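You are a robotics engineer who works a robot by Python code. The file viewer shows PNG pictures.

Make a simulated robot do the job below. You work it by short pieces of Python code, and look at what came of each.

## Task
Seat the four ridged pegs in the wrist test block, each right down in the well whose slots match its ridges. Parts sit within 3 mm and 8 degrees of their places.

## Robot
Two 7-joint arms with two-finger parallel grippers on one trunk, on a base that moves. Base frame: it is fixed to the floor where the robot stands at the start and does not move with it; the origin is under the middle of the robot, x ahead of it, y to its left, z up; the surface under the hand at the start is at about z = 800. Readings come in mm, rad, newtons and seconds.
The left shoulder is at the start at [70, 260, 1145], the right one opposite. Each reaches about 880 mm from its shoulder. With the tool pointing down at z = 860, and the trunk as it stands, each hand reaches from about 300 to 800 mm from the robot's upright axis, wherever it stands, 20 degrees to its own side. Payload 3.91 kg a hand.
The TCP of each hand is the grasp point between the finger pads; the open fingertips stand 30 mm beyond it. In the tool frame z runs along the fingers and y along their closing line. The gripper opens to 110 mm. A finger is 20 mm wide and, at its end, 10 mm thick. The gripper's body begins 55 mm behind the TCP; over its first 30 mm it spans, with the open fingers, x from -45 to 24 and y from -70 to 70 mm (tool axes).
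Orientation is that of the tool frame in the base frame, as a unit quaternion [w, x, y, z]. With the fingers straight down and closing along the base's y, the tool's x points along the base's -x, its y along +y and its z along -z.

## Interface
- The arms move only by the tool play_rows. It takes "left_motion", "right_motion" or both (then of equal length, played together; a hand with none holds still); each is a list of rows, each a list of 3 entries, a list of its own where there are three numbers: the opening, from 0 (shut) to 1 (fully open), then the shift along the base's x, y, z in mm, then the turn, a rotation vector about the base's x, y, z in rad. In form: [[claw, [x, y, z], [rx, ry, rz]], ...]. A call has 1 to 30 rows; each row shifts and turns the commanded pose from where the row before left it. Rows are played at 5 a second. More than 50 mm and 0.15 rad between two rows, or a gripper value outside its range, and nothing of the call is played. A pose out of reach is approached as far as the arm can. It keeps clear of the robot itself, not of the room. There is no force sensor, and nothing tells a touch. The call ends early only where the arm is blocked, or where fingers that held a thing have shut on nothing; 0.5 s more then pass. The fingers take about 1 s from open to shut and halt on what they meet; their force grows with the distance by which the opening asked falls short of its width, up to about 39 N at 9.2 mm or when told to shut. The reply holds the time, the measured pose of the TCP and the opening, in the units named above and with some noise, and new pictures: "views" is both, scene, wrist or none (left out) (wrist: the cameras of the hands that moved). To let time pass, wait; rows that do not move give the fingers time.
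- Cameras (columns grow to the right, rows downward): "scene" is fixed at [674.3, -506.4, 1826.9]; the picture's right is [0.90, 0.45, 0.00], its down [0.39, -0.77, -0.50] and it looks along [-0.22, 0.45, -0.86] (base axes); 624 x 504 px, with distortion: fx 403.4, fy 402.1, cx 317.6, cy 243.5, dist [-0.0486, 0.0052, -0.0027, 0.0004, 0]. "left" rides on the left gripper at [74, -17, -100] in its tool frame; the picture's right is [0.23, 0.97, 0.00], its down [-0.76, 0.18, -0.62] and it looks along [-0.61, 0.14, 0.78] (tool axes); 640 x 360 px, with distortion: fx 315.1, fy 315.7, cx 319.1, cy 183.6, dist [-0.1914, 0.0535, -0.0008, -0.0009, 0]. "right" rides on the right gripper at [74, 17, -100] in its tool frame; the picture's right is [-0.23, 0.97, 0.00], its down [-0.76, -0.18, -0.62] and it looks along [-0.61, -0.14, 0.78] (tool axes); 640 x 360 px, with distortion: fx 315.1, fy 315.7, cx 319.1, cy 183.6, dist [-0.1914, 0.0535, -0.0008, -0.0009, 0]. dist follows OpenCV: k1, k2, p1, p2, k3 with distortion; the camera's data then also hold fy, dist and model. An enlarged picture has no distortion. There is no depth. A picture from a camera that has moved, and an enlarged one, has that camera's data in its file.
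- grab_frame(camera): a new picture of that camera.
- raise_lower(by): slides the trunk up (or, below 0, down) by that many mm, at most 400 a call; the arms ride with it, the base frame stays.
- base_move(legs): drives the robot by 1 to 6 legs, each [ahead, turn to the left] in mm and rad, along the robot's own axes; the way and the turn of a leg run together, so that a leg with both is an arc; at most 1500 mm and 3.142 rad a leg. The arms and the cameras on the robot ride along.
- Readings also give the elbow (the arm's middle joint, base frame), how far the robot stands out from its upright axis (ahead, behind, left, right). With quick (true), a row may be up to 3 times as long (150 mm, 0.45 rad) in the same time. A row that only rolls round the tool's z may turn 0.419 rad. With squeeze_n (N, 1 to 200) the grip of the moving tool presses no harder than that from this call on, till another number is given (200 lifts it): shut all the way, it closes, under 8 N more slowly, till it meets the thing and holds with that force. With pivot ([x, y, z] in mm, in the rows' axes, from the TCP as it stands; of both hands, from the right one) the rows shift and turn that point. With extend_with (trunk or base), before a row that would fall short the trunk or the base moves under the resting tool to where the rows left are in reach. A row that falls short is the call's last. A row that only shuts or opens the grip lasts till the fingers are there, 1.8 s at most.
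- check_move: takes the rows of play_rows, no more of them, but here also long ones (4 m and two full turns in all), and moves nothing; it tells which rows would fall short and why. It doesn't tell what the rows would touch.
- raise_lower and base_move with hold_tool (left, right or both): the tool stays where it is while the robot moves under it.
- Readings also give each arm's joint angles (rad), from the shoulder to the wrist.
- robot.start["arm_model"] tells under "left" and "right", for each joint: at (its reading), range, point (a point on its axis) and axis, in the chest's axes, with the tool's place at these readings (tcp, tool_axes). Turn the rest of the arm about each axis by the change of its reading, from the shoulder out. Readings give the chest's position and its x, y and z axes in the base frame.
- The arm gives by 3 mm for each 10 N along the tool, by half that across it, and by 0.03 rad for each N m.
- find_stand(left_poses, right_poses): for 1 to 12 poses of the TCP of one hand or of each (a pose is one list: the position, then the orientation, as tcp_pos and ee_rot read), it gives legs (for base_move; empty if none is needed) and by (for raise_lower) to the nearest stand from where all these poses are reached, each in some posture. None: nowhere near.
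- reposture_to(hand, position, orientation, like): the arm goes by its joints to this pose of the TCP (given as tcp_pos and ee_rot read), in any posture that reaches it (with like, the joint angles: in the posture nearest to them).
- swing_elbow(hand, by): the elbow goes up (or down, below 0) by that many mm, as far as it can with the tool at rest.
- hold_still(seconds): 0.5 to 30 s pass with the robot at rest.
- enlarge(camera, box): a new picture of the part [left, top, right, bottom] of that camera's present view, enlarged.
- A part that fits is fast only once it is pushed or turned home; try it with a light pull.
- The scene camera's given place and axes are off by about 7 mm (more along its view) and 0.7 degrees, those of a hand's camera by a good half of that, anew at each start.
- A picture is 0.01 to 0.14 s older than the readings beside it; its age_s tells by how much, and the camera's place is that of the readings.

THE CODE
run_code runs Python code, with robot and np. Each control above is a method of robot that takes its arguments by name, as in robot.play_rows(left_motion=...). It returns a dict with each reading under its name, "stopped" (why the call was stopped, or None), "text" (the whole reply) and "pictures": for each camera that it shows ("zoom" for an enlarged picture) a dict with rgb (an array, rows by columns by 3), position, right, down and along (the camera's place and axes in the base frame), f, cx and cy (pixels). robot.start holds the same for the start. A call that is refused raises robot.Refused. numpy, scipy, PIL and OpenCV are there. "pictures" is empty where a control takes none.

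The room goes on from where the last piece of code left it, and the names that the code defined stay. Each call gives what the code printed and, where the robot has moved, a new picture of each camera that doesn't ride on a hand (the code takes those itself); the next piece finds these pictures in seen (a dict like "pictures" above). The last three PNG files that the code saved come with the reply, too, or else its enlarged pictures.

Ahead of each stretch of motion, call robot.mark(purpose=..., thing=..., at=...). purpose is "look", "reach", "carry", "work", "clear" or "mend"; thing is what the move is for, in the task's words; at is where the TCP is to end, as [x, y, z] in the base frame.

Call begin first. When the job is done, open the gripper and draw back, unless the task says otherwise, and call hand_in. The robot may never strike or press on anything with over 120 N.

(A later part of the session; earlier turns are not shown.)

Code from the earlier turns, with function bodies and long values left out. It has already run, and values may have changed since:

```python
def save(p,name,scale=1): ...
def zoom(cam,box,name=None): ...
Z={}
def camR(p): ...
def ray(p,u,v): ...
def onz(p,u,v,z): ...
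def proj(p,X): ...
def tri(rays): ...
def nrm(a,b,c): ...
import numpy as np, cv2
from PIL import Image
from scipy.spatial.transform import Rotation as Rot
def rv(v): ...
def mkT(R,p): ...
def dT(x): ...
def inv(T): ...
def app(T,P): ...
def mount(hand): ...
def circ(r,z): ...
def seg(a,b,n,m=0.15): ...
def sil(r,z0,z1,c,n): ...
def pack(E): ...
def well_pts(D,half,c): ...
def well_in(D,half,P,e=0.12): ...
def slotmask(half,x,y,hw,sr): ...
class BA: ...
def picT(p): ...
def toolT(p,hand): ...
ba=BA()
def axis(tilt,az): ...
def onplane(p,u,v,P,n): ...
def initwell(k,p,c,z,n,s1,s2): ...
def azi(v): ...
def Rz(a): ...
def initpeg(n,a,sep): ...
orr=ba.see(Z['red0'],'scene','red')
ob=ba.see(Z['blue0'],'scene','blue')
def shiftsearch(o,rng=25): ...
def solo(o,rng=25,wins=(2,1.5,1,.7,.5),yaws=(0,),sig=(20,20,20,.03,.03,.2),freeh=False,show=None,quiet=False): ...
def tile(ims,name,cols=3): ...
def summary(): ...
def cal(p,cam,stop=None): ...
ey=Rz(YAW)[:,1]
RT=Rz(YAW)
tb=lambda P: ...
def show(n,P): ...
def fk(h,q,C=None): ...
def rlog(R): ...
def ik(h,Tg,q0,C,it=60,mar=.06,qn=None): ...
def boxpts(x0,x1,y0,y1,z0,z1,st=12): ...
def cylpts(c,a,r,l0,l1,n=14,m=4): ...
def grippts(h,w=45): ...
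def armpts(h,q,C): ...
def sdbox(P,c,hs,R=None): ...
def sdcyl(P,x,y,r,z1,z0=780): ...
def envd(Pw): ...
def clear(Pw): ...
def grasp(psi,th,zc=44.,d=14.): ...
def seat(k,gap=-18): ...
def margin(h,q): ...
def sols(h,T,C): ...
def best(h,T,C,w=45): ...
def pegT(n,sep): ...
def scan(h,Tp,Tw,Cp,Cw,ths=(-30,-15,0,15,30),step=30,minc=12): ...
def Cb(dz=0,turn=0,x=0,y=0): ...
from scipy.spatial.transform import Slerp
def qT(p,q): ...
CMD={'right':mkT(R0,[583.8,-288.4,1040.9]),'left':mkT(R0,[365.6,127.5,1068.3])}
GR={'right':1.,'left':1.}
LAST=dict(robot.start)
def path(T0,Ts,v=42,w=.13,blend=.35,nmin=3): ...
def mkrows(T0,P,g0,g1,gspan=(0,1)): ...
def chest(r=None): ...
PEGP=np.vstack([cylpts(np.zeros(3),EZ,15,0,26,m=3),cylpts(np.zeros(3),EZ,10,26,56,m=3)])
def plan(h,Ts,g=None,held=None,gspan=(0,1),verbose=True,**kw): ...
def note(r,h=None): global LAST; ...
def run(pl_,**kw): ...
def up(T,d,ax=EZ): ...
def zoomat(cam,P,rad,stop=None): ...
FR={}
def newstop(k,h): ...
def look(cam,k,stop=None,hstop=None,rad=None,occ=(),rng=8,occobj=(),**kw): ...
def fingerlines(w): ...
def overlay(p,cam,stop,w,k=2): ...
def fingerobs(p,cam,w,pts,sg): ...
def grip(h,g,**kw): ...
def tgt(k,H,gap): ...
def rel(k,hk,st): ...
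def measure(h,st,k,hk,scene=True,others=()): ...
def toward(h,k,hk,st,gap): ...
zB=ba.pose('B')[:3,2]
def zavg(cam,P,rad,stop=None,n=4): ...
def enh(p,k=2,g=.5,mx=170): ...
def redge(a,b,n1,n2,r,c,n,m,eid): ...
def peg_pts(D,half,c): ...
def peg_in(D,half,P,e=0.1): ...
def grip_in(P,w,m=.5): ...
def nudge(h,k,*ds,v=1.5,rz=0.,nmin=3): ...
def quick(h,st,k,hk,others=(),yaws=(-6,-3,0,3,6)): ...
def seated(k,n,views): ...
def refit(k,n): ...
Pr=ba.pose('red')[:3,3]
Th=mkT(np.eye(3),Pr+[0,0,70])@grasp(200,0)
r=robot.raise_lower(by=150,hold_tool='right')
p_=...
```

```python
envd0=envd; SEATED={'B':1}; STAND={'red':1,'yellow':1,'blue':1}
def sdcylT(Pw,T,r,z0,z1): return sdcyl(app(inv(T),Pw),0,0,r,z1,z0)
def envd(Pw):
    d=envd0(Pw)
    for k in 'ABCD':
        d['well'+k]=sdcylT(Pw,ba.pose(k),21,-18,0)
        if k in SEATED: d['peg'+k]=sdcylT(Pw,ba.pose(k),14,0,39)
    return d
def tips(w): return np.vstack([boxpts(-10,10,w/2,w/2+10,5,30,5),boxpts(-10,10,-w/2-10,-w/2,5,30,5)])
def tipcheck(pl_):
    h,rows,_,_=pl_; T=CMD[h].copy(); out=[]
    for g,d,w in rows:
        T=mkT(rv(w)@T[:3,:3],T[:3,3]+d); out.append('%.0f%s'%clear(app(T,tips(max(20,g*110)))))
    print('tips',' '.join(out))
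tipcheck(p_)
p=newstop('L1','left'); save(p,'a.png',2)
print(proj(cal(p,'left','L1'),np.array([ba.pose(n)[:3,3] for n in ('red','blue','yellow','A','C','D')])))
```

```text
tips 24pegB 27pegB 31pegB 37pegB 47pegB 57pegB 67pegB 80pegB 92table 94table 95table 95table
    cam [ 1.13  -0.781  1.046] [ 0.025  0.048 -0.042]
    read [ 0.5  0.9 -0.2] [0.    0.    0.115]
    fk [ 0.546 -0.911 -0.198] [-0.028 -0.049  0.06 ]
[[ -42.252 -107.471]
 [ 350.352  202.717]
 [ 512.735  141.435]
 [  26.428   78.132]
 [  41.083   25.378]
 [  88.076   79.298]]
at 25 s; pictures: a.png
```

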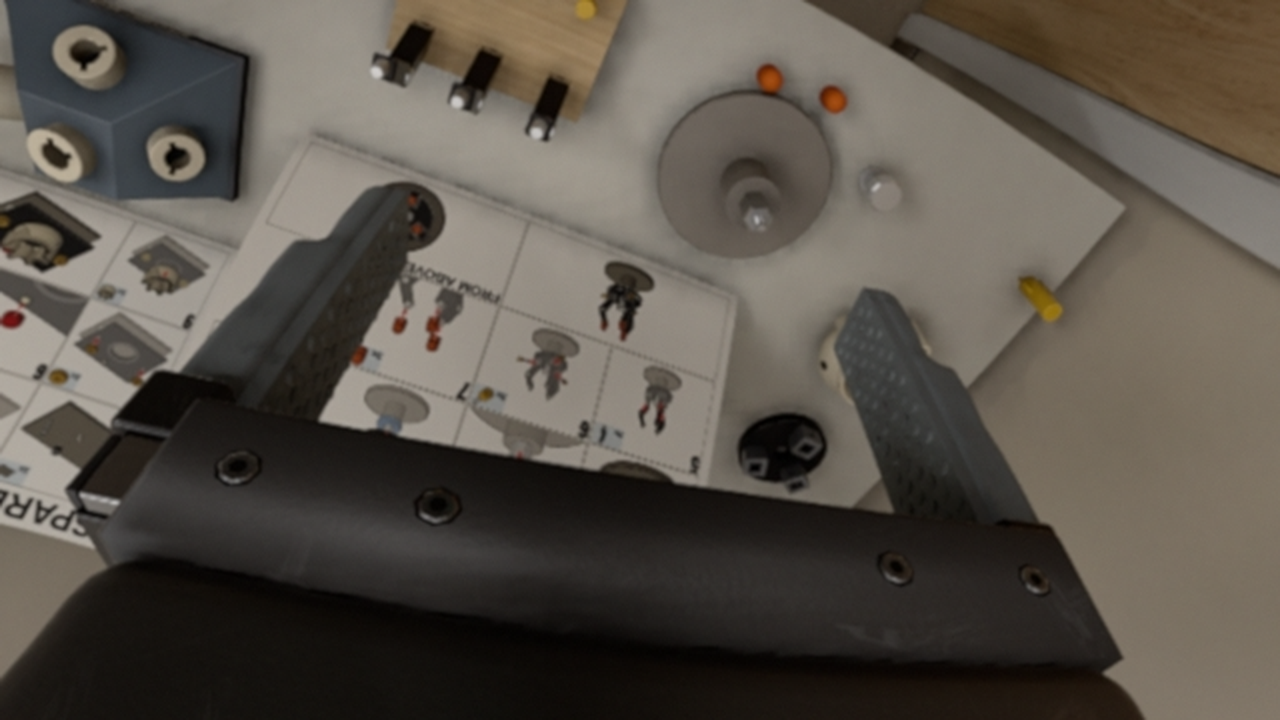

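```python
new=[look('left',k,'L1') for k in('A','C','D','yellow')]
r=run(p_); p=newstop('R13','right'); save(p,'a.png',2)
Z['red13']=zavg('right',Pr+[0,0,25],30,'R13'); Image.fromarray(enh(Z['red13'],2,.8)).save('b.png')
```

```text
A left L1 320 / 320 med mm 0.019 px/mm 4.6
A p [ 525.12 -309.38  892.27] z [-0.0016, -0.0011, 1.0] tilt 0.11 az -146.17 x [-0.758, 0.652, -0.001] xaz 139.32 sep 70.0 sd [0.37 0.14 0.36 0.11 0.1  0.19]
C left L1 324 / 328 med mm 0.023 px/mm 4.5
C p [ 450.   -288.04  857.01] z [-0.6969, 0.1297, 0.7054] tilt 45.14 az 169.46 x [0.385, 0.897, 0.216] xaz 66.76 sep 105.0 sd [0.33 0.04 0.41 0.13 0.11 0.18]
D left L1 321 / 323 med mm 0.023 px/mm 4.4
D p [ 525.64 -225.69  858.28] z [0.1182, 0.6305, 0.7671] tilt 39.90 az 79.38 x [-0.143, -0.754, 0.641] xaz -100.77 sep 139.9 sd [0.06 0.23 0.43 0.15 0.13 0.17]
yellow left L1 300 / 302 med mm 0.066 px/mm 3.9
yellow p [496.89 565.92 802.46] z [-0.0017, -0.0059, 1.0] tilt 0.35 az -105.98 x [-0.997, -0.077, -0.002] xaz -175.57 sep 140.2 sd [0.31 0.56 0.65 0.11 0.08 0.17]
right t 27.8 stopped None tcp [ 331.8 -367.7  926.2] err [-0.525 -0.1   -1.225] [-0.186 -0.266 -0.303] w 49.9 q [1.574, 1.066, -2.08, 2.335, -1.189, -0.346, 2.429] elbow [275.9, -580.5, 1280.8] chest [0.5, -0.1, 1295.3]
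    cam [ 0.193 -0.751  0.562] [-0.068 -0.301 -0.195]
    read [-0.525 -0.1   -1.225] [-0.186 -0.266 -0.303]
    fk [-0.876 -0.961 -1.426] [-0.117 -0.243 -0.295]
at 28 s; pictures: scene, a.png, b.png
```

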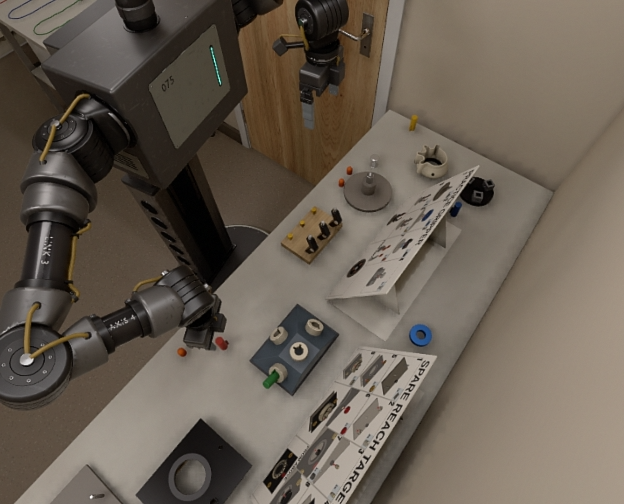

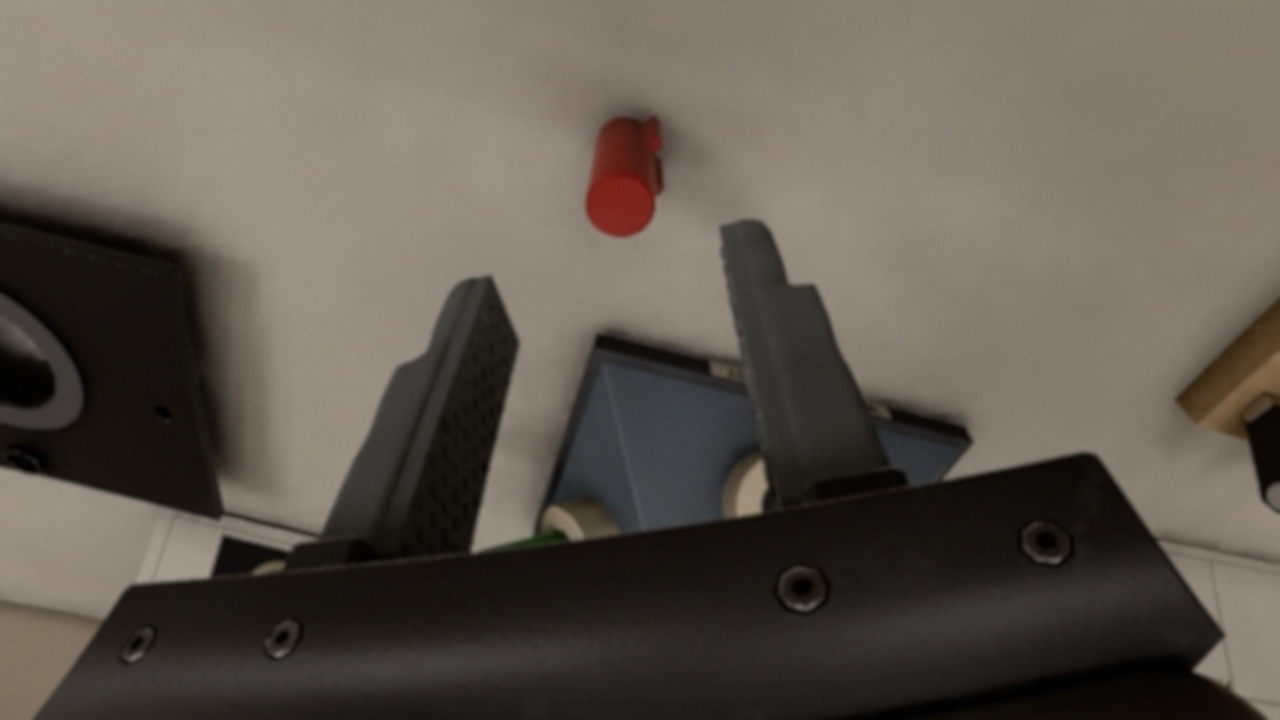

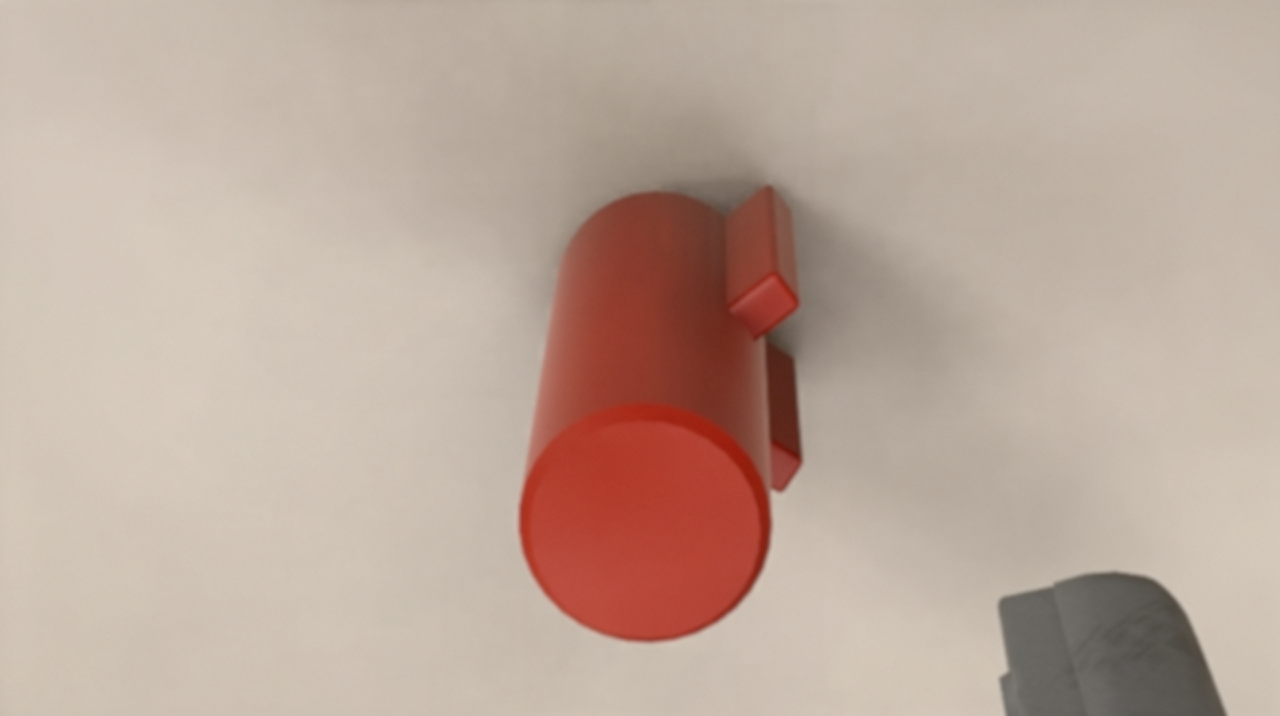

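```python
ba.newobj('red','peg',pegT('red',105),np.radians(52.5),sig=(40,40,30,.0002,.0002,.5)); ba.assoc(orr,.7)
ba.newobj('blue','peg',pegT('blue',70),sig=(40,40,30,.0002,.0002,.5)); ba.add('h_blue',[np.radians(35)],[.0001]); ba.assoc(ob,.7)
o=ba.see(Z['red13'],'right','red','R13'); solo(o,4,freeh=True)
ba.solve(it=3); summary() if 0 else None
for k in ('red','C','yellow','blue'): ba.desc(k)
print(ba.x['cam_left'],ba.x['cam_right'],ba.x['tab'])
np.set_printoptions(precision=2)
qR=np.array(LAST['right_joint angles'])
def follow(h,q,Ts,Cs,w=45,n=6):
    """carry a posture along tool poses and chest poses; least clearance and margin"""
    cl=(999,'');mg=9
    for i in range(1,len(Ts)):
        for t in np.linspace(0,1,n+1)[1:]:
            mix=lambda A,B: mkT(rv(t*rlog(B[:3,:3]@A[:3,:3].T))@A[:3,:3],A[:3,3]*(1-t)+B[:3,3]*t)
            T,C=mix(Ts[i-1],Ts[i]),mix(Cs[i-1],Cs[i]); q=ik(h,T,q,C,it=25,mar=.03)
            if q is None: return None,(-99,'ik')
        cl=min(cl,clear(armpts(h,q,C)),clear(app(T,grippts(h,w))))
    return q,cl
def arc(a,turn,dz=150):
    t=np.radians(turn); return Cb(dz,turn,a*np.sinc(t/np.pi),a*(1-np.cos(t))/t if t else 0)
Cn=Cb(150)
for a,turn in((0,-20),(0,-30),(-50,-25),(-100,0),(0,-38)):
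    for psi,th in((83,0),(83,15),(100,-15)):
        G=grasp(psi,th); Tp=ba.pose('red')@G; C1=arc(a,turn)
        q,c=follow('right',qR,[CMD['right'],Tp,up(Tp,70),up(Tp,70),seat('C',40)@G,seat('C')@G],[Cn,Cn,Cn,C1,C1,C1])
        print(a,turn,psi,th,q,'%.0f %s'%c,(seat('C')@G)[:3,0])
```

```text
red right R13 262 / 298 med mm 0.047 px/mm 5.1
red p [ 331.96 -367.3   800.28] z [0.0003, -0.0017, 1.0] tilt 0.10 az -79.37 x [-0.429, 0.903, 0.002] xaz 115.41 sep 104.3 sd [0.07 0.09 0.23 0.08 0.07 0.33]
red p [ 332.23 -367.59  799.63] z [0.0, -0.0, 1.0] tilt 0.00 az -18.03 x [-0.437, 0.9, 0.0] xaz 115.90 sep 103.3 sd [0.3  0.41 0.49 0.01 0.01 0.32]
C p [ 449.75 -288.76  857.58] z [-0.6951, 0.1317, 0.7068] tilt 45.03 az 169.27 x [0.387, 0.897, 0.214] xaz 66.63 sep 105.0 sd [0.31 0.38 0.41 0.06 0.07 0.14]
yellow p [498.32 566.64 799.61] z [0.0, -0.0, 1.0] tilt 0.00 az -84.58 x [-0.997, -0.078, 0.0] xaz -175.53 sep 140.3 sd [0.98 1.   0.49 0.01 0.01 0.16]
blue p [735.18 284.33 799.63] z [0.0001, -0.0, 1.0] tilt 0.00 az -26.37 x [-0.591, 0.806, 0.0] xaz 126.26 sep 70.0 sd [0.76 0.75 0.49 0.01 0.01 0.4 ]
[ 0.407  0.134 -2.799 -0.003 -0.004 -0.002] [ 5.76  -2.986  8.095  0.004 -0.001  0.001] [799.631]
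0 -20 83 0 None -99 ik [-0.55  0.53 -0.64]
0 -20 83 15 None -99 ik [-0.71  0.54 -0.44]
0 -20 100 -15 [ 0.22  0.36 -1.13  1.97  1.   -0.91  0.17] 32 wellC [-0.46  0.22 -0.86]
0 -30 83 0 [ 0.98  0.38 -1.62  1.89 -0.57 -1.21  2.39] 35 wellC [-0.55  0.53 -0.64]
0 -30 83 15 None -99 ik [-0.71  0.54 -0.44]
0 -30 100 -15 None -99 ik [-0.46  0.22 -0.86]
-50 -25 83 0 [ 1.09  0.41 -1.69  1.81 -0.6  -1.12  2.53] 35 wellC [-0.55  0.53 -0.64]
-50 -25 83 15 [ 1.07  0.39 -1.44  1.7  -1.01 -0.82  2.65] 32 wellC [-0.71  0.54 -0.44]
-50 -25 100 -15 None -99 ik [-0.46  0.22 -0.86]
-100 0 83 0 None -99 ik [-0.55  0.53 -0.64]
-100 0 83 15 None -99 ik [-0.71  0.54 -0.44]
-100 0 100 -15 [ 0.09  0.44 -0.75  1.96  0.95 -0.92  0.23] 32 wellC [-0.46  0.22 -0.86]
0 -38 83 0 [ 1.22  0.16 -1.91  1.77 -0.58 -1.05  2.64] 35 wellC [-0.55  0.53 -0.64]
0 -38 83 15 [ 1.21  0.17 -1.7   1.68 -0.91 -0.73  2.7 ] 32 wellC [-0.71  0.54 -0.44]
0 -38 100 -15 [ 1.08  0.18 -2.17  1.76  0.65 -1.17  1.38] 32 wellC [-0.46  0.22 -0.86]
at 28 s; pictures: none, as the robot has not moved
```

```python
ba.add('h_red',[np.radians(52.5)],[1e-4]); ba.add('h_yellow',[np.radians(70)],[1e-4]); ba.solve(it=2)
hp=cal(FR['R7'],'right','R7'); lp=cal(Z['lhand'],'scene')
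X,e=tri([ray(hp,1093/2,231/2),ray(lp,706/1.5,58/1.5)]); show('handle root',X); print(e)
show('handle end',onplane(hp,1168/2,192/2,ey*680,ey))
qL=np.array(LAST['left_joint angles'])
for a,turn in((0,-30),(0,-34),(-30,-32)):
    C1=arc(a,turn); print('---',a,turn)
    for psi,th in((85,0),(100,0),(100,10)):
        G=grasp(psi,th); Tp=ba.pose('red')@G
        q,c=follow('right',qR,[CMD['right'],CMD['right'],Tp],[Cn,C1,C1]); print('red',psi,th,q,'%.0f %s'%c,end=' ')
        if q is not None: q,c=follow('right',q,[Tp,up(Tp,60),seat('C',40)@G,seat('C')@G],[C1]*4); print(q,'%.0f %s'%c)
    TL=C1@inv(Cn)@CMD['left']
    G=grasp(195,45); Tp=ba.pose('yellow')@G
    q,c=follow('left',qL,[TL,up(Tp,120),Tp],[C1]*3,n=15); print('yellow',q,'%.0f %s'%c,end=' ')
    if q is None: continue
    q,c=follow('left',q,[Tp,up(Tp,150),up(seat('D',50)@G,60),seat('D')@G],[C1]*4,n=20); print(q,'%.0f %s'%c)
    if q is None: continue
    for az,th in((80,20),(90,25)):
        Gb=grasp(az-126,-th); Tb=ba.pose('blue')@Gb; a_=best('left',Tb,C1); b_=best('left',seat('A')@Gb,C1); print('blue',az,th,'%.0f %s'%a_[0],a_[1],'%.0f %s'%b_[0],b_[1])
```

```text
handle root [ 252.41  684.08 1022.62] table [ 119.13  719.37 1022.62]
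[np.float64(0.29042745399497033), np.float64(0.29042745399482656)]
handle end [ 128.18  667.81 1019.05] table [   0.18  680.   1019.05]
--- 0 -30
red 85 0 [ 1.44  0.33 -2.02  1.71 -1.1  -0.19  2.04] 51 table None -99 ik
red 100 0 [ 1.46  0.32 -2.05  1.71 -1.07 -0.18  1.78] 51 table None -99 ik
red 100 10 [ 1.47  0.18 -2.09  1.58 -1.2  -0.06  1.83] 48 table None -99 ik
yellow None -99 ik --- 0 -34
red 85 0 [ 1.44  0.24 -2.02  1.63 -1.1  -0.15  1.99] 51 table [ 1.13  0.27 -1.79  1.83 -0.6  -1.13  2.53] 35 wellC
red 100 0 [ 1.46  0.23 -2.05  1.63 -1.07 -0.14  1.74] 51 table [ 1.32  0.17 -2.05  1.83 -0.61 -1.07  2.57] 35 wellC
red 100 10 [ 1.47  0.09 -2.1   1.5  -1.2  -0.03  1.77] 48 table [ 1.28  0.18 -1.84  1.77 -0.91 -0.87  2.63] 33 wellC
yellow None -99 ik --- -30 -32
red 85 0 [ 1.45  0.24 -2.02  1.54 -1.09 -0.11  1.94] 51 table [ 1.23  0.24 -1.9   1.76 -0.59 -1.05  2.65] 35 wellC
red 100 0 [ 1.47  0.23 -2.06  1.55 -1.06 -0.09  1.69] 51 table [ 1.32  0.2  -2.02  1.77 -0.58 -1.02  2.51] 35 wellC
red 100 10 [ 1.48  0.09 -2.11  1.4  -1.19  0.02  1.71] 48 table [ 1.34  0.18 -1.92  1.7  -0.83 -0.79  2.63] 33 wellC
yellow None -99 ik
at 28 s; pictures: none, as the robot has not moved
```

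```python
def ori(az,th): return grasp(az,th)[:3,:3]
def W(X,Y,z): return RT@np.array([X,Y,z],float)
for a,turn in((0,-34),(0,-37),(-25,-34)):
    C1=arc(a,turn); print('---',a,turn)
    TL=C1@inv(Cn)@CMD['left']; show('left',TL[:3,3])
    G=grasp(195,45); Tp=ba.pose('yellow')@G; Td=seat('D')@G
    print('D x',Td[:3,0],'z',Td[:3,2],'pick x',Tp[:3,0],'z',Tp[:3,2])
    Ts=[TL,mkT(ori(230,5),W(440,200,1120)),mkT(ori(310,20),W(420,450,1020)),up(Tp,80),Tp]
    q=qL
    for i in range(4):
        q,c=follow('left',q,Ts[i:i+2],[C1]*2,n=12); print(' yellow',q,'%.0f %s'%c)
        if q is None: break
    if q is None: continue
    q,c=follow('left',q,[Tp,up(Tp,150),up(seat('D',50)@G,60),seat('D')@G],[C1]*4,n=20); print(' D',q,'%.0f %s'%c)
    for az,th in((80,20),(90,25)):
        Gb=grasp(az-126,-th); Tb=ba.pose('blue')@Gb; a_=best('left',Tb,C1); b_=best('left',seat('A')@Gb,C1); print(' blue',az,th,'%.0f %s'%a_[0],a_[1],'%.0f %s'%b_[0],b_[1])
```

```text
--- 0 -34
left [ 374.39  -98.74 1218.3 ] table [ 386.29  -26.5  1218.3 ]
D x [0.   0.99 0.1 ] z [-0.17  0.1  -0.98] pick x [0.67 0.24 0.71] z [ 0.67  0.24 -0.71]
 yellow None -99 ik
--- 0 -37
left [ 368.71 -118.2  1218.3 ] table [ 384.37  -46.68 1218.3 ]
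D x [0.   0.99 0.1 ] z [-0.17  0.1  -0.98] pick x [0.67 0.24 0.71] z [ 0.67  0.24 -0.71]
 yellow None -99 ik
--- -25 -34
left [ 350.83  -91.54 1218.3 ] table [ 361.79  -23.86 1218.3 ]
D x [0.   0.99 0.1 ] z [-0.17  0.1  -0.98] pick x [0.67 0.24 0.71] z [ 0.67  0.24 -0.71]
 yellow [ 2.45  1.06 -2.35  2.44 -1.2   0.3  -1.96] 183 s1b
 yellow None -99 ik
at 28 s; pictures: none, as the robot has not moved
```

```python
def jpath(h,qs,C,n=12,w=45,held=None,pr_=True):
    Ts=[];out=[]
    for qa,qb in zip(qs,qs[1:]):
        for t in np.linspace(0,1,n+1)[1:]:
            q=qa+(qb-qa)*t; T=fk(h,q,C)[0]; Ts.append(T); c=min(clear(armpts(h,q,C)),clear(app(T,grippts(h,w))),clear(app(T,tips(w))))
            if held is not None: c=min(c,clear(app(T@held,PEGP)))
            if pr_: print('   ',tb(T[:3,3]).round(0),'z',tb(T[:3,2]),'camaz %.0f'%azi(T[:3,0]),'%.0f %s'%c)
    return Ts
C1=arc(0,-35)
G=grasp(195,45); Tp=ba.pose('yellow')@G; Td=seat('D')@G
for s in ([1.5,2.3,-2.3,1.9,0,-.4,-1.5],[.8,2.1,-2,1.8,.3,-.5,-1.2],[0,1.8,-1.6,1.7,.7,-.5,-.9]):
    q=ik('left',up(Tp,70),s,C1); print(q,clear(armpts('left',q,C1)),'elbow',tb(fk('left',q,C1)[1][3]))
qy=ik('left',up(Tp,70),[1.5,2.3,-2.3,1.9,0,-.4,-1.5],C1)
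jpath('left',[qL,qy],C1)
print('D',best('left',Td,C1)); qd=ik('left',seat('D',50)@G,[1.5,0,-2.1,1.1,-1.1,.35,1.6],C1); print(qd)
jpath('left',[qy,qd],C1,held=inv(G),w=20)
for az,th in((80,20),(90,25)):
    Gb=grasp(az-126,-th); Tb=ba.pose('blue')@Gb; a_=best('left',Tb,C1); b_=best('left',seat('A')@Gb,C1); print(' blue',az,th,'%.0f %s'%a_[0],a_[1],'%.0f %s'%b_[0],b_[1])
```

```text
[ 1.54  2.39 -2.39  1.93  0.05 -0.43 -1.48] (np.float64(36.54007536645141), 'handle') elbow [  41.37  565.75 1280.55]
[ 0.78  1.89 -2.51  1.9   0.82 -0.54 -1.12] (np.float64(14.104676163836327), 'handle') elbow [ 237.86  578.42 1349.47]
[-0.12  1.73 -1.95  1.87  1.13 -0.64 -0.99] (np.float64(18.902273070479268), 'handle') elbow [ 317.89  557.13 1326.92]
    [ 417.  -29. 1201.] z [-0.09 -0.14 -0.99] camaz 159 248 stand
    [ 452.  -19. 1184.] z [-0.13 -0.29 -0.95] camaz 174 225 s1b
    [ 490.    0. 1165.] z [-0.12 -0.44 -0.89] camaz -170 183 s1
    [ 529.   31. 1143.] z [-0.05 -0.56 -0.83] camaz -154 131 s1
    [ 566.   76. 1116.] z [ 0.06 -0.63 -0.77] camaz -136 80 s1
    [ 595.  134. 1086.] z [ 0.21 -0.65 -0.73] camaz -116 35 s1
    [ 612.  207. 1052.] z [ 0.37 -0.61 -0.7 ] camaz -93 2 s1
    [ 611.  291. 1017.] z [ 0.52 -0.5  -0.69] camaz -69 -3 s1
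    [589. 383. 983.] z [ 0.64 -0.33 -0.7 ] camaz -44 6 s1
    [542. 478. 954.] z [ 0.7  -0.12 -0.71] camaz -22 51 beige
    [470. 567. 933.] z [ 0.69  0.12 -0.71] camaz -0 30 beige
    [374. 645. 924.] z [ 0.61  0.36 -0.71] camaz 20 28 wall
D ((np.float64(24.610824743014575), 'wellD'), array([ 1.54,  0.12, -2.12,  1.16, -1.12,  0.36,  1.7 ]))
[ 1.62  0.28 -2.02  1.4  -1.22  0.3   1.73]
    [441. 609. 912.] z [ 0.62  0.21 -0.75] camaz 27 26 beige
    [500. 563. 902.] z [ 0.6   0.08 -0.8 ] camaz 32 -30 beige
    [551. 511. 895.] z [ 0.54 -0.04 -0.84] camaz 35 -25 beige
    [593. 452. 891.] z [ 0.47 -0.13 -0.87] camaz 38 18 beige
    [625. 389. 889.] z [ 0.37 -0.19 -0.91] camaz 41 -3 s1
    [647. 322. 890.] z [ 0.27 -0.22 -0.94] camaz 45 -42 s1b
    [659. 254. 894.] z [ 0.17 -0.23 -0.96] camaz 51 -45 s1b
    [660. 185. 900.] z [ 0.08 -0.21 -0.98] camaz 58 -45 s1b
    [651. 117. 908.] z [-0.01 -0.16 -0.99] camaz 66 -45 s1b
    [631.  52. 919.] z [-0.09 -0.1  -0.99] camaz 74 -42 s1b
    [601.  -9. 931.] z [-0.14 -0.02 -0.99] camaz 82 -3 s1
    [561. -64. 945.] z [-0.18  0.07 -0.98] camaz 90 -1 s1
 blue 80 20 33 s1 [ 1.03  1.15 -1.46  0.77 -1.12  0.47  0.08] 31 wellA [ 1.54  0.21 -1.96  1.41 -0.84 -0.07  1.87]
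 blue 90 25 28 s1 [ 1.39  1.24 -2.28  1.04 -0.43  0.69  0.75] 30 wellA [ 1.53  0.25 -1.96  1.51 -0.79 -0.23  2.05]
at 28 s; pictures: none, as the robot has not moved
```

```python
robot.mark(purpose='reach',thing='red ridged peg',at=(Pr+[0,0,58]).tolist())
r=robot.base_move(legs=[[0,float(np.radians(-35))]],hold_tool='right'); print(r['text'])
CMD['left']=qT(r['left_tcp_pos'],r['left_ee_rot']); note(r)
p=newstop('R14','right'); ba.sig['st_R14'][:]=[4,4,2,.005,.005,.01]
o=look('right','red','R14',rad=30,rng=10); ba.solve(it=3); T=ba.tool('R14'); print('tool-cmd',T[:3,3]-CMD['right'][:3,3],np.degrees(rlog(T[:3,:3]@CMD['right'][:3,:3].T)))
p=newstop('L2','left'); ba.sig['st_L2'][:]=[4,4,2,.005,.005,.01]; save(p,'a.png',2)
```

```text
t: 33.8
left_tcp_pos: [369.9, -114.3, 1218.2]
left_ee_rot: [0.0, 0.313, 0.95, 0.002]
left_grip_width: 109.8
left_joint angles: [2.103, 0.379, -1.443, 2.29, -1.466, 0.583, -2.742]
left_elbow: [529.0, 77.3, 1475.1]
right_tcp_pos: [322.1, -373.7, 925.9]
right_ee_rot: [-0.003, -0.163, 0.987, 0.001]
right_grip_width: 49.9
right_joint angles: [1.585, 0.241, -1.962, 1.749, -1.192, -0.049, 2.107]
right_elbow: [168.4, -523.6, 1280.9]
trunk travel left (down, up): [-799.0, 141.0]
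robot x, y, heading: [2.1, -1.5, -0.629]
stands out: [542.0, 284.0, 440.0, 389.0]
chest position: [0.9, 0.2, 1288.9]
chest axes: [[0.8064, -0.5913, -0.0001], [0.5913, 0.8064, 0.0], [0.0001, -0.0001, 1.0]]
left t 33.8 stopped None tcp [ 369.9 -114.3 1218.2] err [0. 0. 0.] [0. 0. 0.] w 109.8 q [2.103, 0.379, -1.443, 2.29, -1.466, 0.583, -2.742] elbow [529.0, 77.3, 1475.1] chest [0.9, 0.2, 1288.9]
right t 33.8 stopped None tcp [ 322.1 -373.7  925.9] err [-10.23  -6.1   -1.52] [ 0.05  0.36 -1.24] w 49.9 q [1.585, 0.241, -1.962, 1.749, -1.192, -0.049, 2.107] elbow [168.4, -523.6, 1280.9] chest [0.9, 0.2, 1288.9]
    cam [-9.6  -8.62  0.04] [ 0.02  0.41 -1.2 ]
    read [-10.23  -6.1   -1.52] [ 0.05  0.36 -1.24]
    fk [-8.74 -6.66 -0.87] [-0.09  0.4  -1.3 ]
red right R14 273 / 316 med mm 0.042 px/mm 5.1
red p [ 335.81 -364.31  799.52] z [0.0013, -0.0037, 1.0] tilt 0.22 az -71.05 x [-0.44, 0.898, 0.004] xaz 116.09 sep 105.0 sd [0.06 0.1  0.23 0.08 0.06 0.31]
tool-cmd [-8.65 -6.54 -0.19] [-0.15  0.34 -1.02]
    cam [ 0.3  1.4 -0.1] [-0.17  0.29 -0.03]
    read [0. 0. 0.] [0. 0. 0.]
    fk [0.6  1.47 0.28] [-0.16  0.07 -0.04]
at 34 s; pictures: scene, a.png
```

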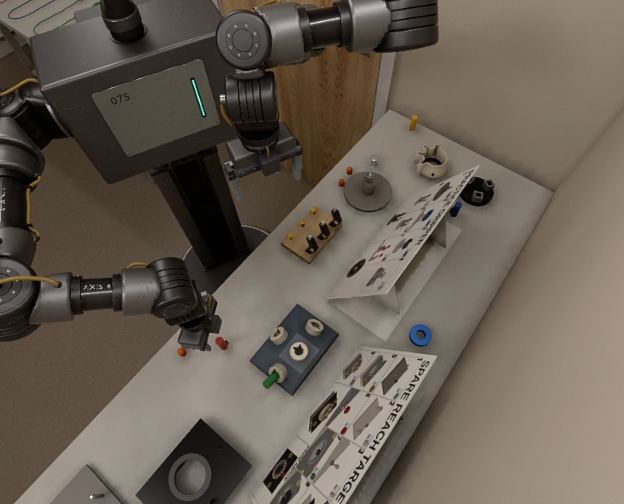

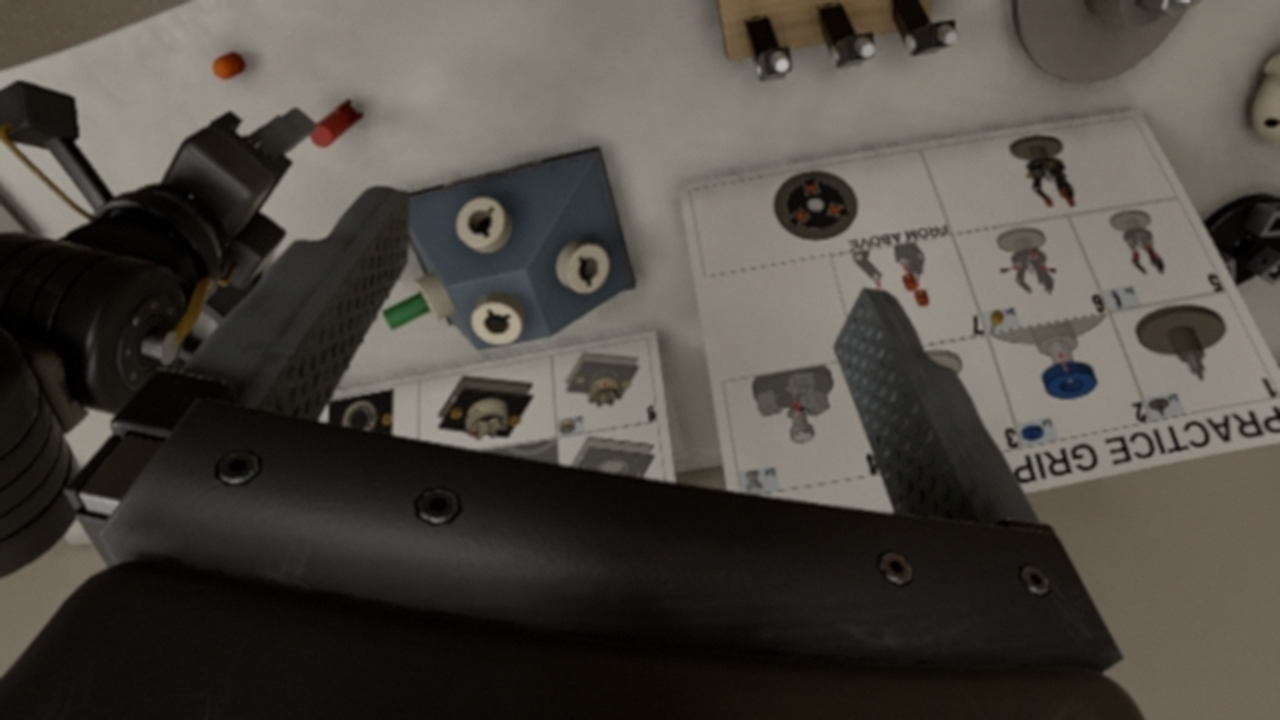

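```python
new=[look('left',k,'L2',quiet=True) for k in('A','C','D','red')]
ba.stop('R14',ba.stops['R14']['src'][1],49.9,'right',1.2,.003); ba.sig['st_L2'][:]=[1.2,1.2,1.2,.003,.003,.003]
ba.solve(it=3); ba.report(new)
for h,s in(('right','R14'),('left','L2')): CMD[h]=ba.tool(s); print(s,ba.x['st_'+s])
def recheck(k,n,views):
    ba.obs[:]=[o for o in ba.obs if o['obj']!=n]
    for c,st in views: look(c,n,st if c!='scene' else None,occ=[st] if st else [],rng=1,occobj=[(k,None)],quiet=True,sig=(1,1,2,.02,.02,.02),wins=(1,.5))
    refit(k,n); M=inv(seat(k))@ba.pose(n); print('off at foot %.2f, at middle %.2f mm; angle %.2f'%(np.linalg.norm(M[:3,3]),np.linalg.norm(app(M,[0,0,27.5])-[0,0,27.5]),np.degrees(np.linalg.norm(rlog(M[:3,:3])))))
    ba.obs[:]=[o for o in ba.obs if o['obj']!=n]
recheck('B','greenS',[('scene',None),('left','L2')])
Gr=grasp(92,0,zc=44.5); Tr_=ba.pose('red')@Gr
def longcheck(h,Ts):
    rows=mkrows(CMD[h],Ts,GR[h],GR[h]); r=robot.check_move(**{h+'_motion':rows}); print(r['text']); return r
r=longcheck('right',[Tr_,up(Tr_,60),seat('C',40)@Gr,seat('C',-27)@Gr]); print(r.keys())
q,c=follow('right',np.array(LAST['right_joint angles']),[CMD['right'],Tr_,up(Tr_,60),seat('C',40)@Gr,seat('C')@Gr],[chest()]*5); print(q,c)
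```

```text
A left L2 328 / 329 med mm 0.018 px/mm 5.4
C left L2 325 / 329 med mm 0.025 px/mm 5.2
D left L2 320 / 323 med mm 0.028 px/mm 5.4
red left L2 258 / 302 med mm 0.053 px/mm 3.7
R14 [-1.24 -0.91 -1.25  0.    0.   -0.  ]
L2 [-0.29  0.63 -0.91 -0.    0.    0.  ]
greenS in B [ -0.24  -0.65 -16.87] [-5.02  2.53  0.91]
greenS scene None 207 / 209 med mm 0.043 px/mm 6.1
greenS left L2 140 / 141 med mm 0.052 px/mm 4.5
off at foot 1.32, at middle 2.23 mm; angle 5.69
every row is in reach
dict_keys(['stopped', 'text', 'every row is in reach', 'pictures'])
[ 1.24  0.19 -1.91  1.81 -0.64 -1.08  2.56] (np.float64(35.53167600887977), 'wellC')
at 34 s; pictures: scene, b.png
```

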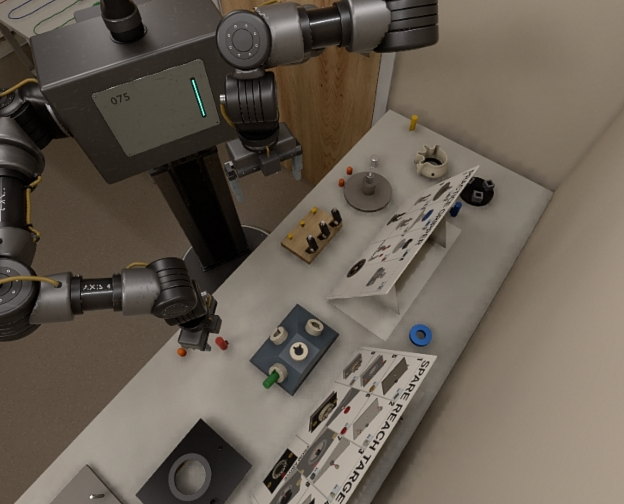

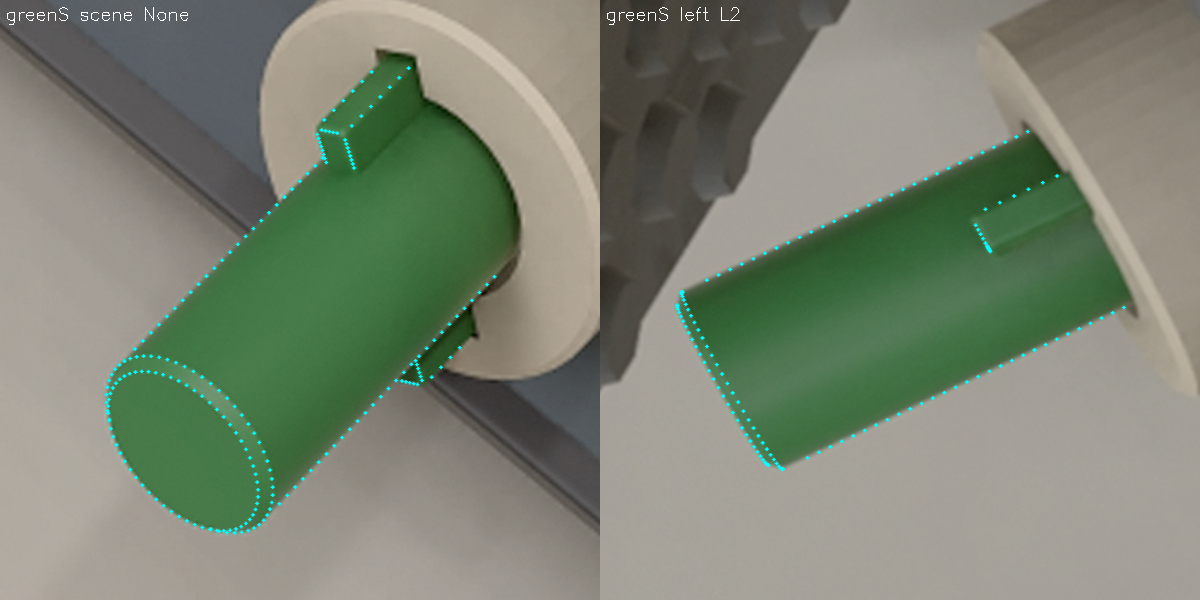

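```python
def descend_and_grip(h,n,Ts,s1,s2,v=22,tol=2.5):
    r=run(plan(h,Ts,v=v,verbose=False)); p=newstop(s1,h); ba.sig['st_'+s1][:]=[1.2,1.2,1.2,.003,.003,.003]
    o=look(h,n,s1,rad=32,rng=6); Tt=inv(ba.tool(s1))@o['soloT']; d=app(Tt,[0,0,44]); print('grasp point in tool',d); ims=[o['soloimg']]
    if np.hypot(d[0],d[1])<tol:
        grip(h,0); p=newstop(s2,h)
        ba.newobj(n+'H','peg',Tt,hk=n,held=True,sig=(5,5,5,.1,.1,.2))
        o=look(h,n+'H',s2,rad=28,rng=3,yaws=(-6,-3,0,3,6)); ims.append(o['soloimg']); ba.obj[n+'H']['T']=o['soloT']; ba.obs.pop()
    save(p,'a.png',2); tile(ims,'b.png')
robot.mark(purpose='reach',thing='red ridged peg',at=Tr_[:3,3].tolist())
descend_and_grip('right','red',[up(Tr_,38),Tr_],'R15','R16')
```

```text
right t 35.4 stopped None tcp [ 332.3 -367.2  857.1] err [ 0.17  0.41 -0.99] [ 0.3   0.19 -0.2 ] w 49.9 q [1.457, 0.187, -2.026, 1.593, -1.094, -0.117, 1.848] elbow [178.5, -506.6, 1233.3] chest [0.9, 0.2, 1288.9]
    cam [ 0.2  -2.1  -1.08] [ 0.12  0.18 -0.1 ]
    read [ 0.17  0.41 -0.99] [ 0.3   0.19 -0.2 ]
    fk [ 0.8   0.52 -1.26] [ 0.3   0.08 -0.21]
red right R15 264 / 309 med mm 0.068 px/mm 4.7
red p [ 331.94 -367.44  799.77] z [0.003, -0.0034, 1.0] tilt 0.26 az -48.33 x [-0.429, 0.903, 0.004] xaz 115.41 sep 105.0 sd [0.06 0.1  0.15 0.1  0.07 0.34]
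grasp point in tool [-0.1   0.4  13.81]
right t 36.4 stopped None tcp [ 332.6 -367.2  857.6] err [ 0.47  0.41 -0.49] [ 0.3   0.19 -0.2 ] w 18.8 q [1.459, 0.187, -2.025, 1.593, -1.096, -0.115, 1.847] elbow [176.1, -506.1, 1232.6] chest [1.0, 0.2, 1288.9]
    cam [-0.55 -0.2   0.07] [ 0.22  0.17 -0.16]
    read [ 0.47  0.41 -0.49] [ 0.3   0.19 -0.2 ]
    fk [ 1.21  0.16 -0.25] [ 0.28  0.12 -0.14]
redH right R16 183 / 212 med mm 0.086 px/mm 5.3
redH p [ 0.1   0.45 58.11] z [0.0013, -0.0117, -0.9999] tilt 179.32 az -83.76 x [-0.148, 0.989, -0.012] xaz 98.50 sep 105.0 sd [0.07 0.12 0.19 0.09 0.08 0.76]
at 36 s; pictures: scene, a.png, b.png
```

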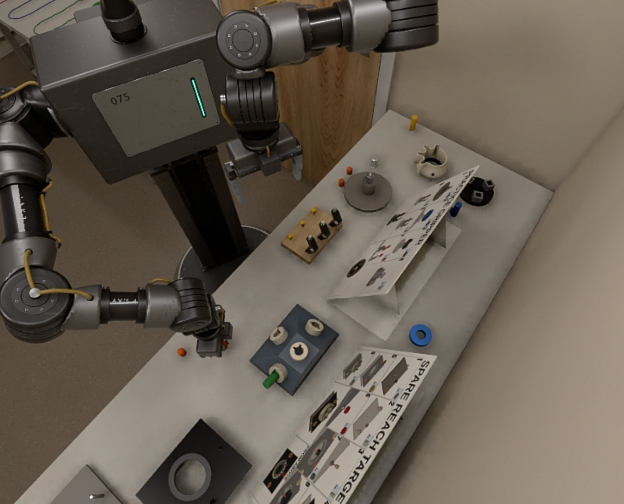

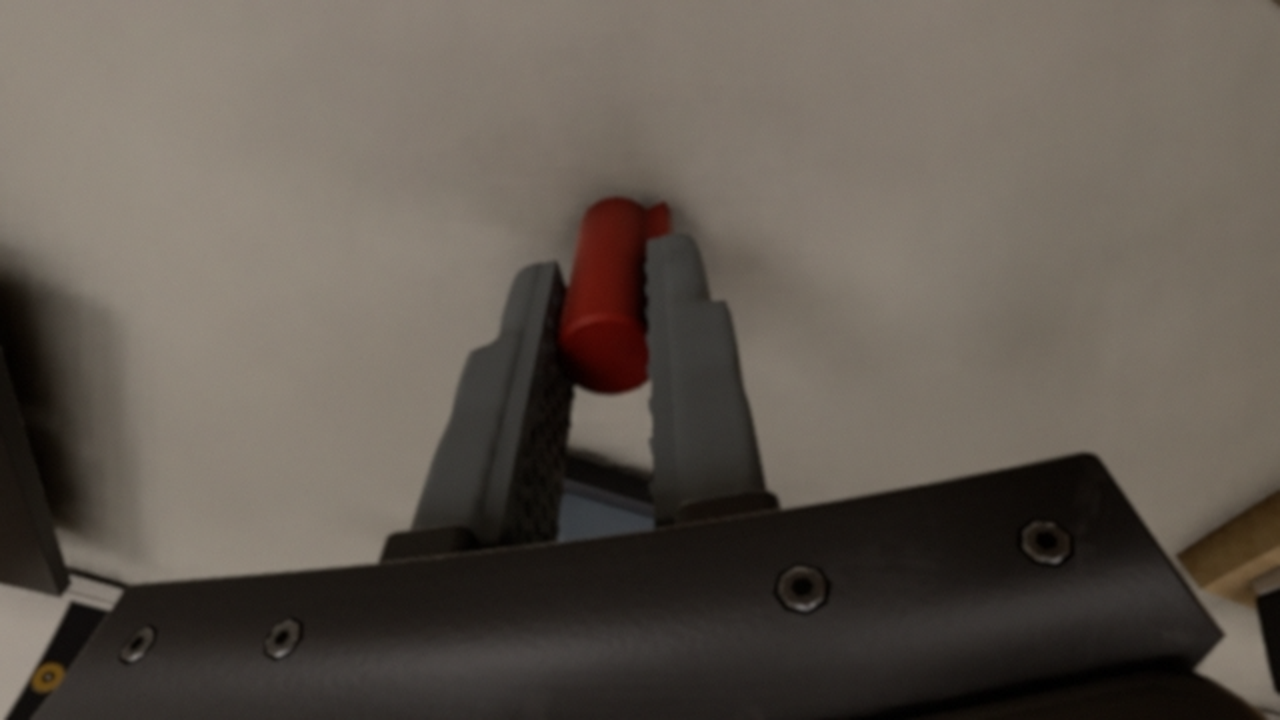

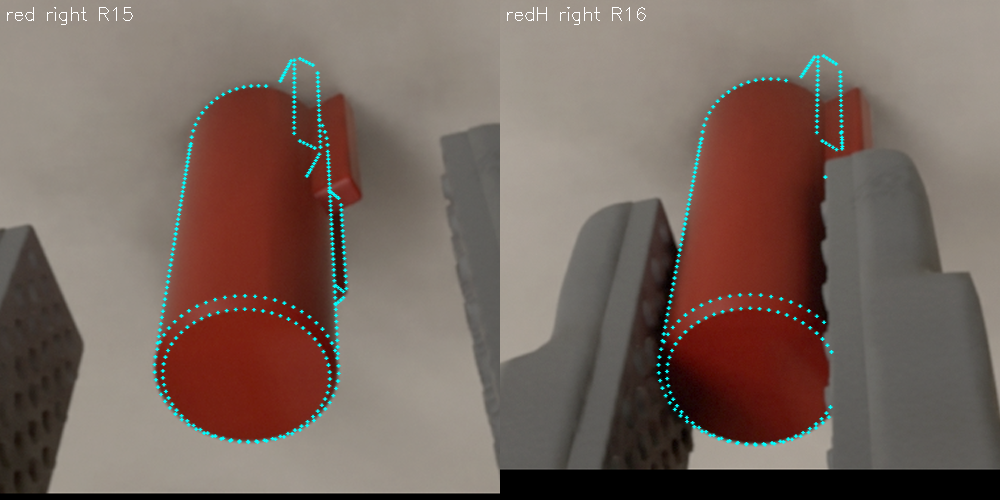

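```python
ored=[o for o in ba.obs if o['obj']=='red']
ba.newobj('red','peg',pegT('red',70),np.radians(35),sig=(40,40,30,.0002,.0002,.5))
ba.fit(ored,['o_red','h_red'],wins=(1.5,1,.7,.5)); ba.report(ored); ba.desc('red'); ba.show(ored,'a.png',3)
ba.add('h_red',[np.radians(35)],[1e-4])
ba.newobj('blue','peg',pegT('blue',105),sig=(40,40,30,.0002,.0002,.5)); ba.add('h_blue',[np.radians(52.5)],[.0001]); ba.assoc(ob,.7)
ba.solve(it=3)
ba.newobj('redH','peg',inv(ba.tool('R15'))@ba.pose('red'),hk='red',held=True,sig=(5,5,5,.1,.1,.2))
o=look('right','redH','R16',rad=28,rng=3,yaws=(-6,-3,0,3,6)); ba.obj['redH']['T']=o['soloT']; ba.obs.pop(); tile([o['soloimg']],'b.png')
H=ba.pose('redH')
r=longcheck('right',[up(CMD['right'],80),tgt('A',H,40),tgt('A',H,3),tgt('A',H,-27)])
for turn in (-36,-30,-25,-20,-15):
  for a in (0,40):
    C1=Cb(144,turn,a*np.cos(np.radians(turn)),a*np.sin(np.radians(turn))); print(turn,a,'A',best('right',tgt('A',H,-27),C1),'D',best('left',seat('D',-27)@grasp(195,45),C1)[1])
```

```text
red scene None 255 / 255 med mm 0.039 px/mm 4.8
red right R13 299 / 303 med mm 0.053 px/mm 5.1
red right R14 306 / 306 med mm 0.044 px/mm 5.1
red left L2 321 / 329 med mm 0.062 px/mm 3.7
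red right R15 286 / 291 med mm 0.073 px/mm 4.6
red p [ 332.14 -367.6   799.62] z [0.0, -0.0, 1.0] tilt 0.00 az -60.73 x [-0.158, 0.987, 0.0] xaz 99.11 sep 70.2 sd [0.01 0.01 0.02 0.01 0.01 0.09]
redH right R16 190 / 197 med mm 0.068 px/mm 5.4
redH p [ 0.02  0.38 58.22] z [0.001, -0.0108, -0.9999] tilt 179.38 az -84.85 x [-0.335, 0.942, -0.01] xaz 109.59 sep 70.0 sd [0.04 0.09 0.18 0.1  0.07 0.36]
right hand would fall short: row 3, 4 (row 3: joint 2 at its end (1 is at the shoulder); short by 5.0 mm and 0.0 rad; another posture of the arm reaches the last pose; with extend_with the robot looks for a place from which the rows are in reach)
-36 0 A ((-99, 'ik'), None) D [ 1.54  0.13 -2.12  1.17 -1.12  0.36  1.71]
-36 40 A ((-99, 'ik'), None) D [ 1.54  0.2  -2.08  1.39 -1.11  0.24  1.84]
-30 0 A ((np.float64(26.03539992580754), 'wellA'), array([ 1.56, -0.21, -2.14,  0.84, -1.11,  0.35,  0.98])) D [ 1.51 -0.06 -2.16  0.96 -1.14  0.45  1.6 ]
-30 40 A ((np.float64(26.03539992580754), 'wellA'), array([ 1.59, -0.12, -2.06,  1.13, -1.12,  0.21,  1.14])) D [ 1.53  0.03 -2.09  1.22 -1.14  0.31  1.75]
-25 0 A ((np.float64(26.03539992580754), 'wellA'), array([ 1.59, -0.04, -2.1 ,  1.05, -1.1 ,  0.27,  1.08])) D [ 1.48 -0.25 -2.25  0.71 -1.17  0.58  1.48]
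-25 40 A ((np.float64(26.03539992580754), 'wellA'), array([ 1.6 ,  0.03, -2.05,  1.29, -1.11,  0.15,  1.22])) D [ 1.51 -0.13 -2.12  1.05 -1.16  0.38  1.66]
-20 0 A ((np.float64(26.03539992580754), 'wellA'), array([ 1.61,  0.1 , -2.09,  1.21, -1.09,  0.2 ,  1.17])) D None
-20 40 A ((np.float64(26.03539992580754), 'wellA'), array([ 1.62,  0.17, -2.05,  1.43, -1.1 ,  0.1 ,  1.3 ])) D None
-15 0 A ((np.float64(26.03539992580754), 'wellA'), array([ 1.62,  0.24, -2.09,  1.35, -1.08,  0.15,  1.24])) D None
-15 40 A ((np.float64(26.03539992580754), 'wellA'), array([ 1.63,  0.3 , -2.06,  1.55, -1.1 ,  0.05,  1.36])) D None
at 36 s; pictures: scene, a.png, b.png
```

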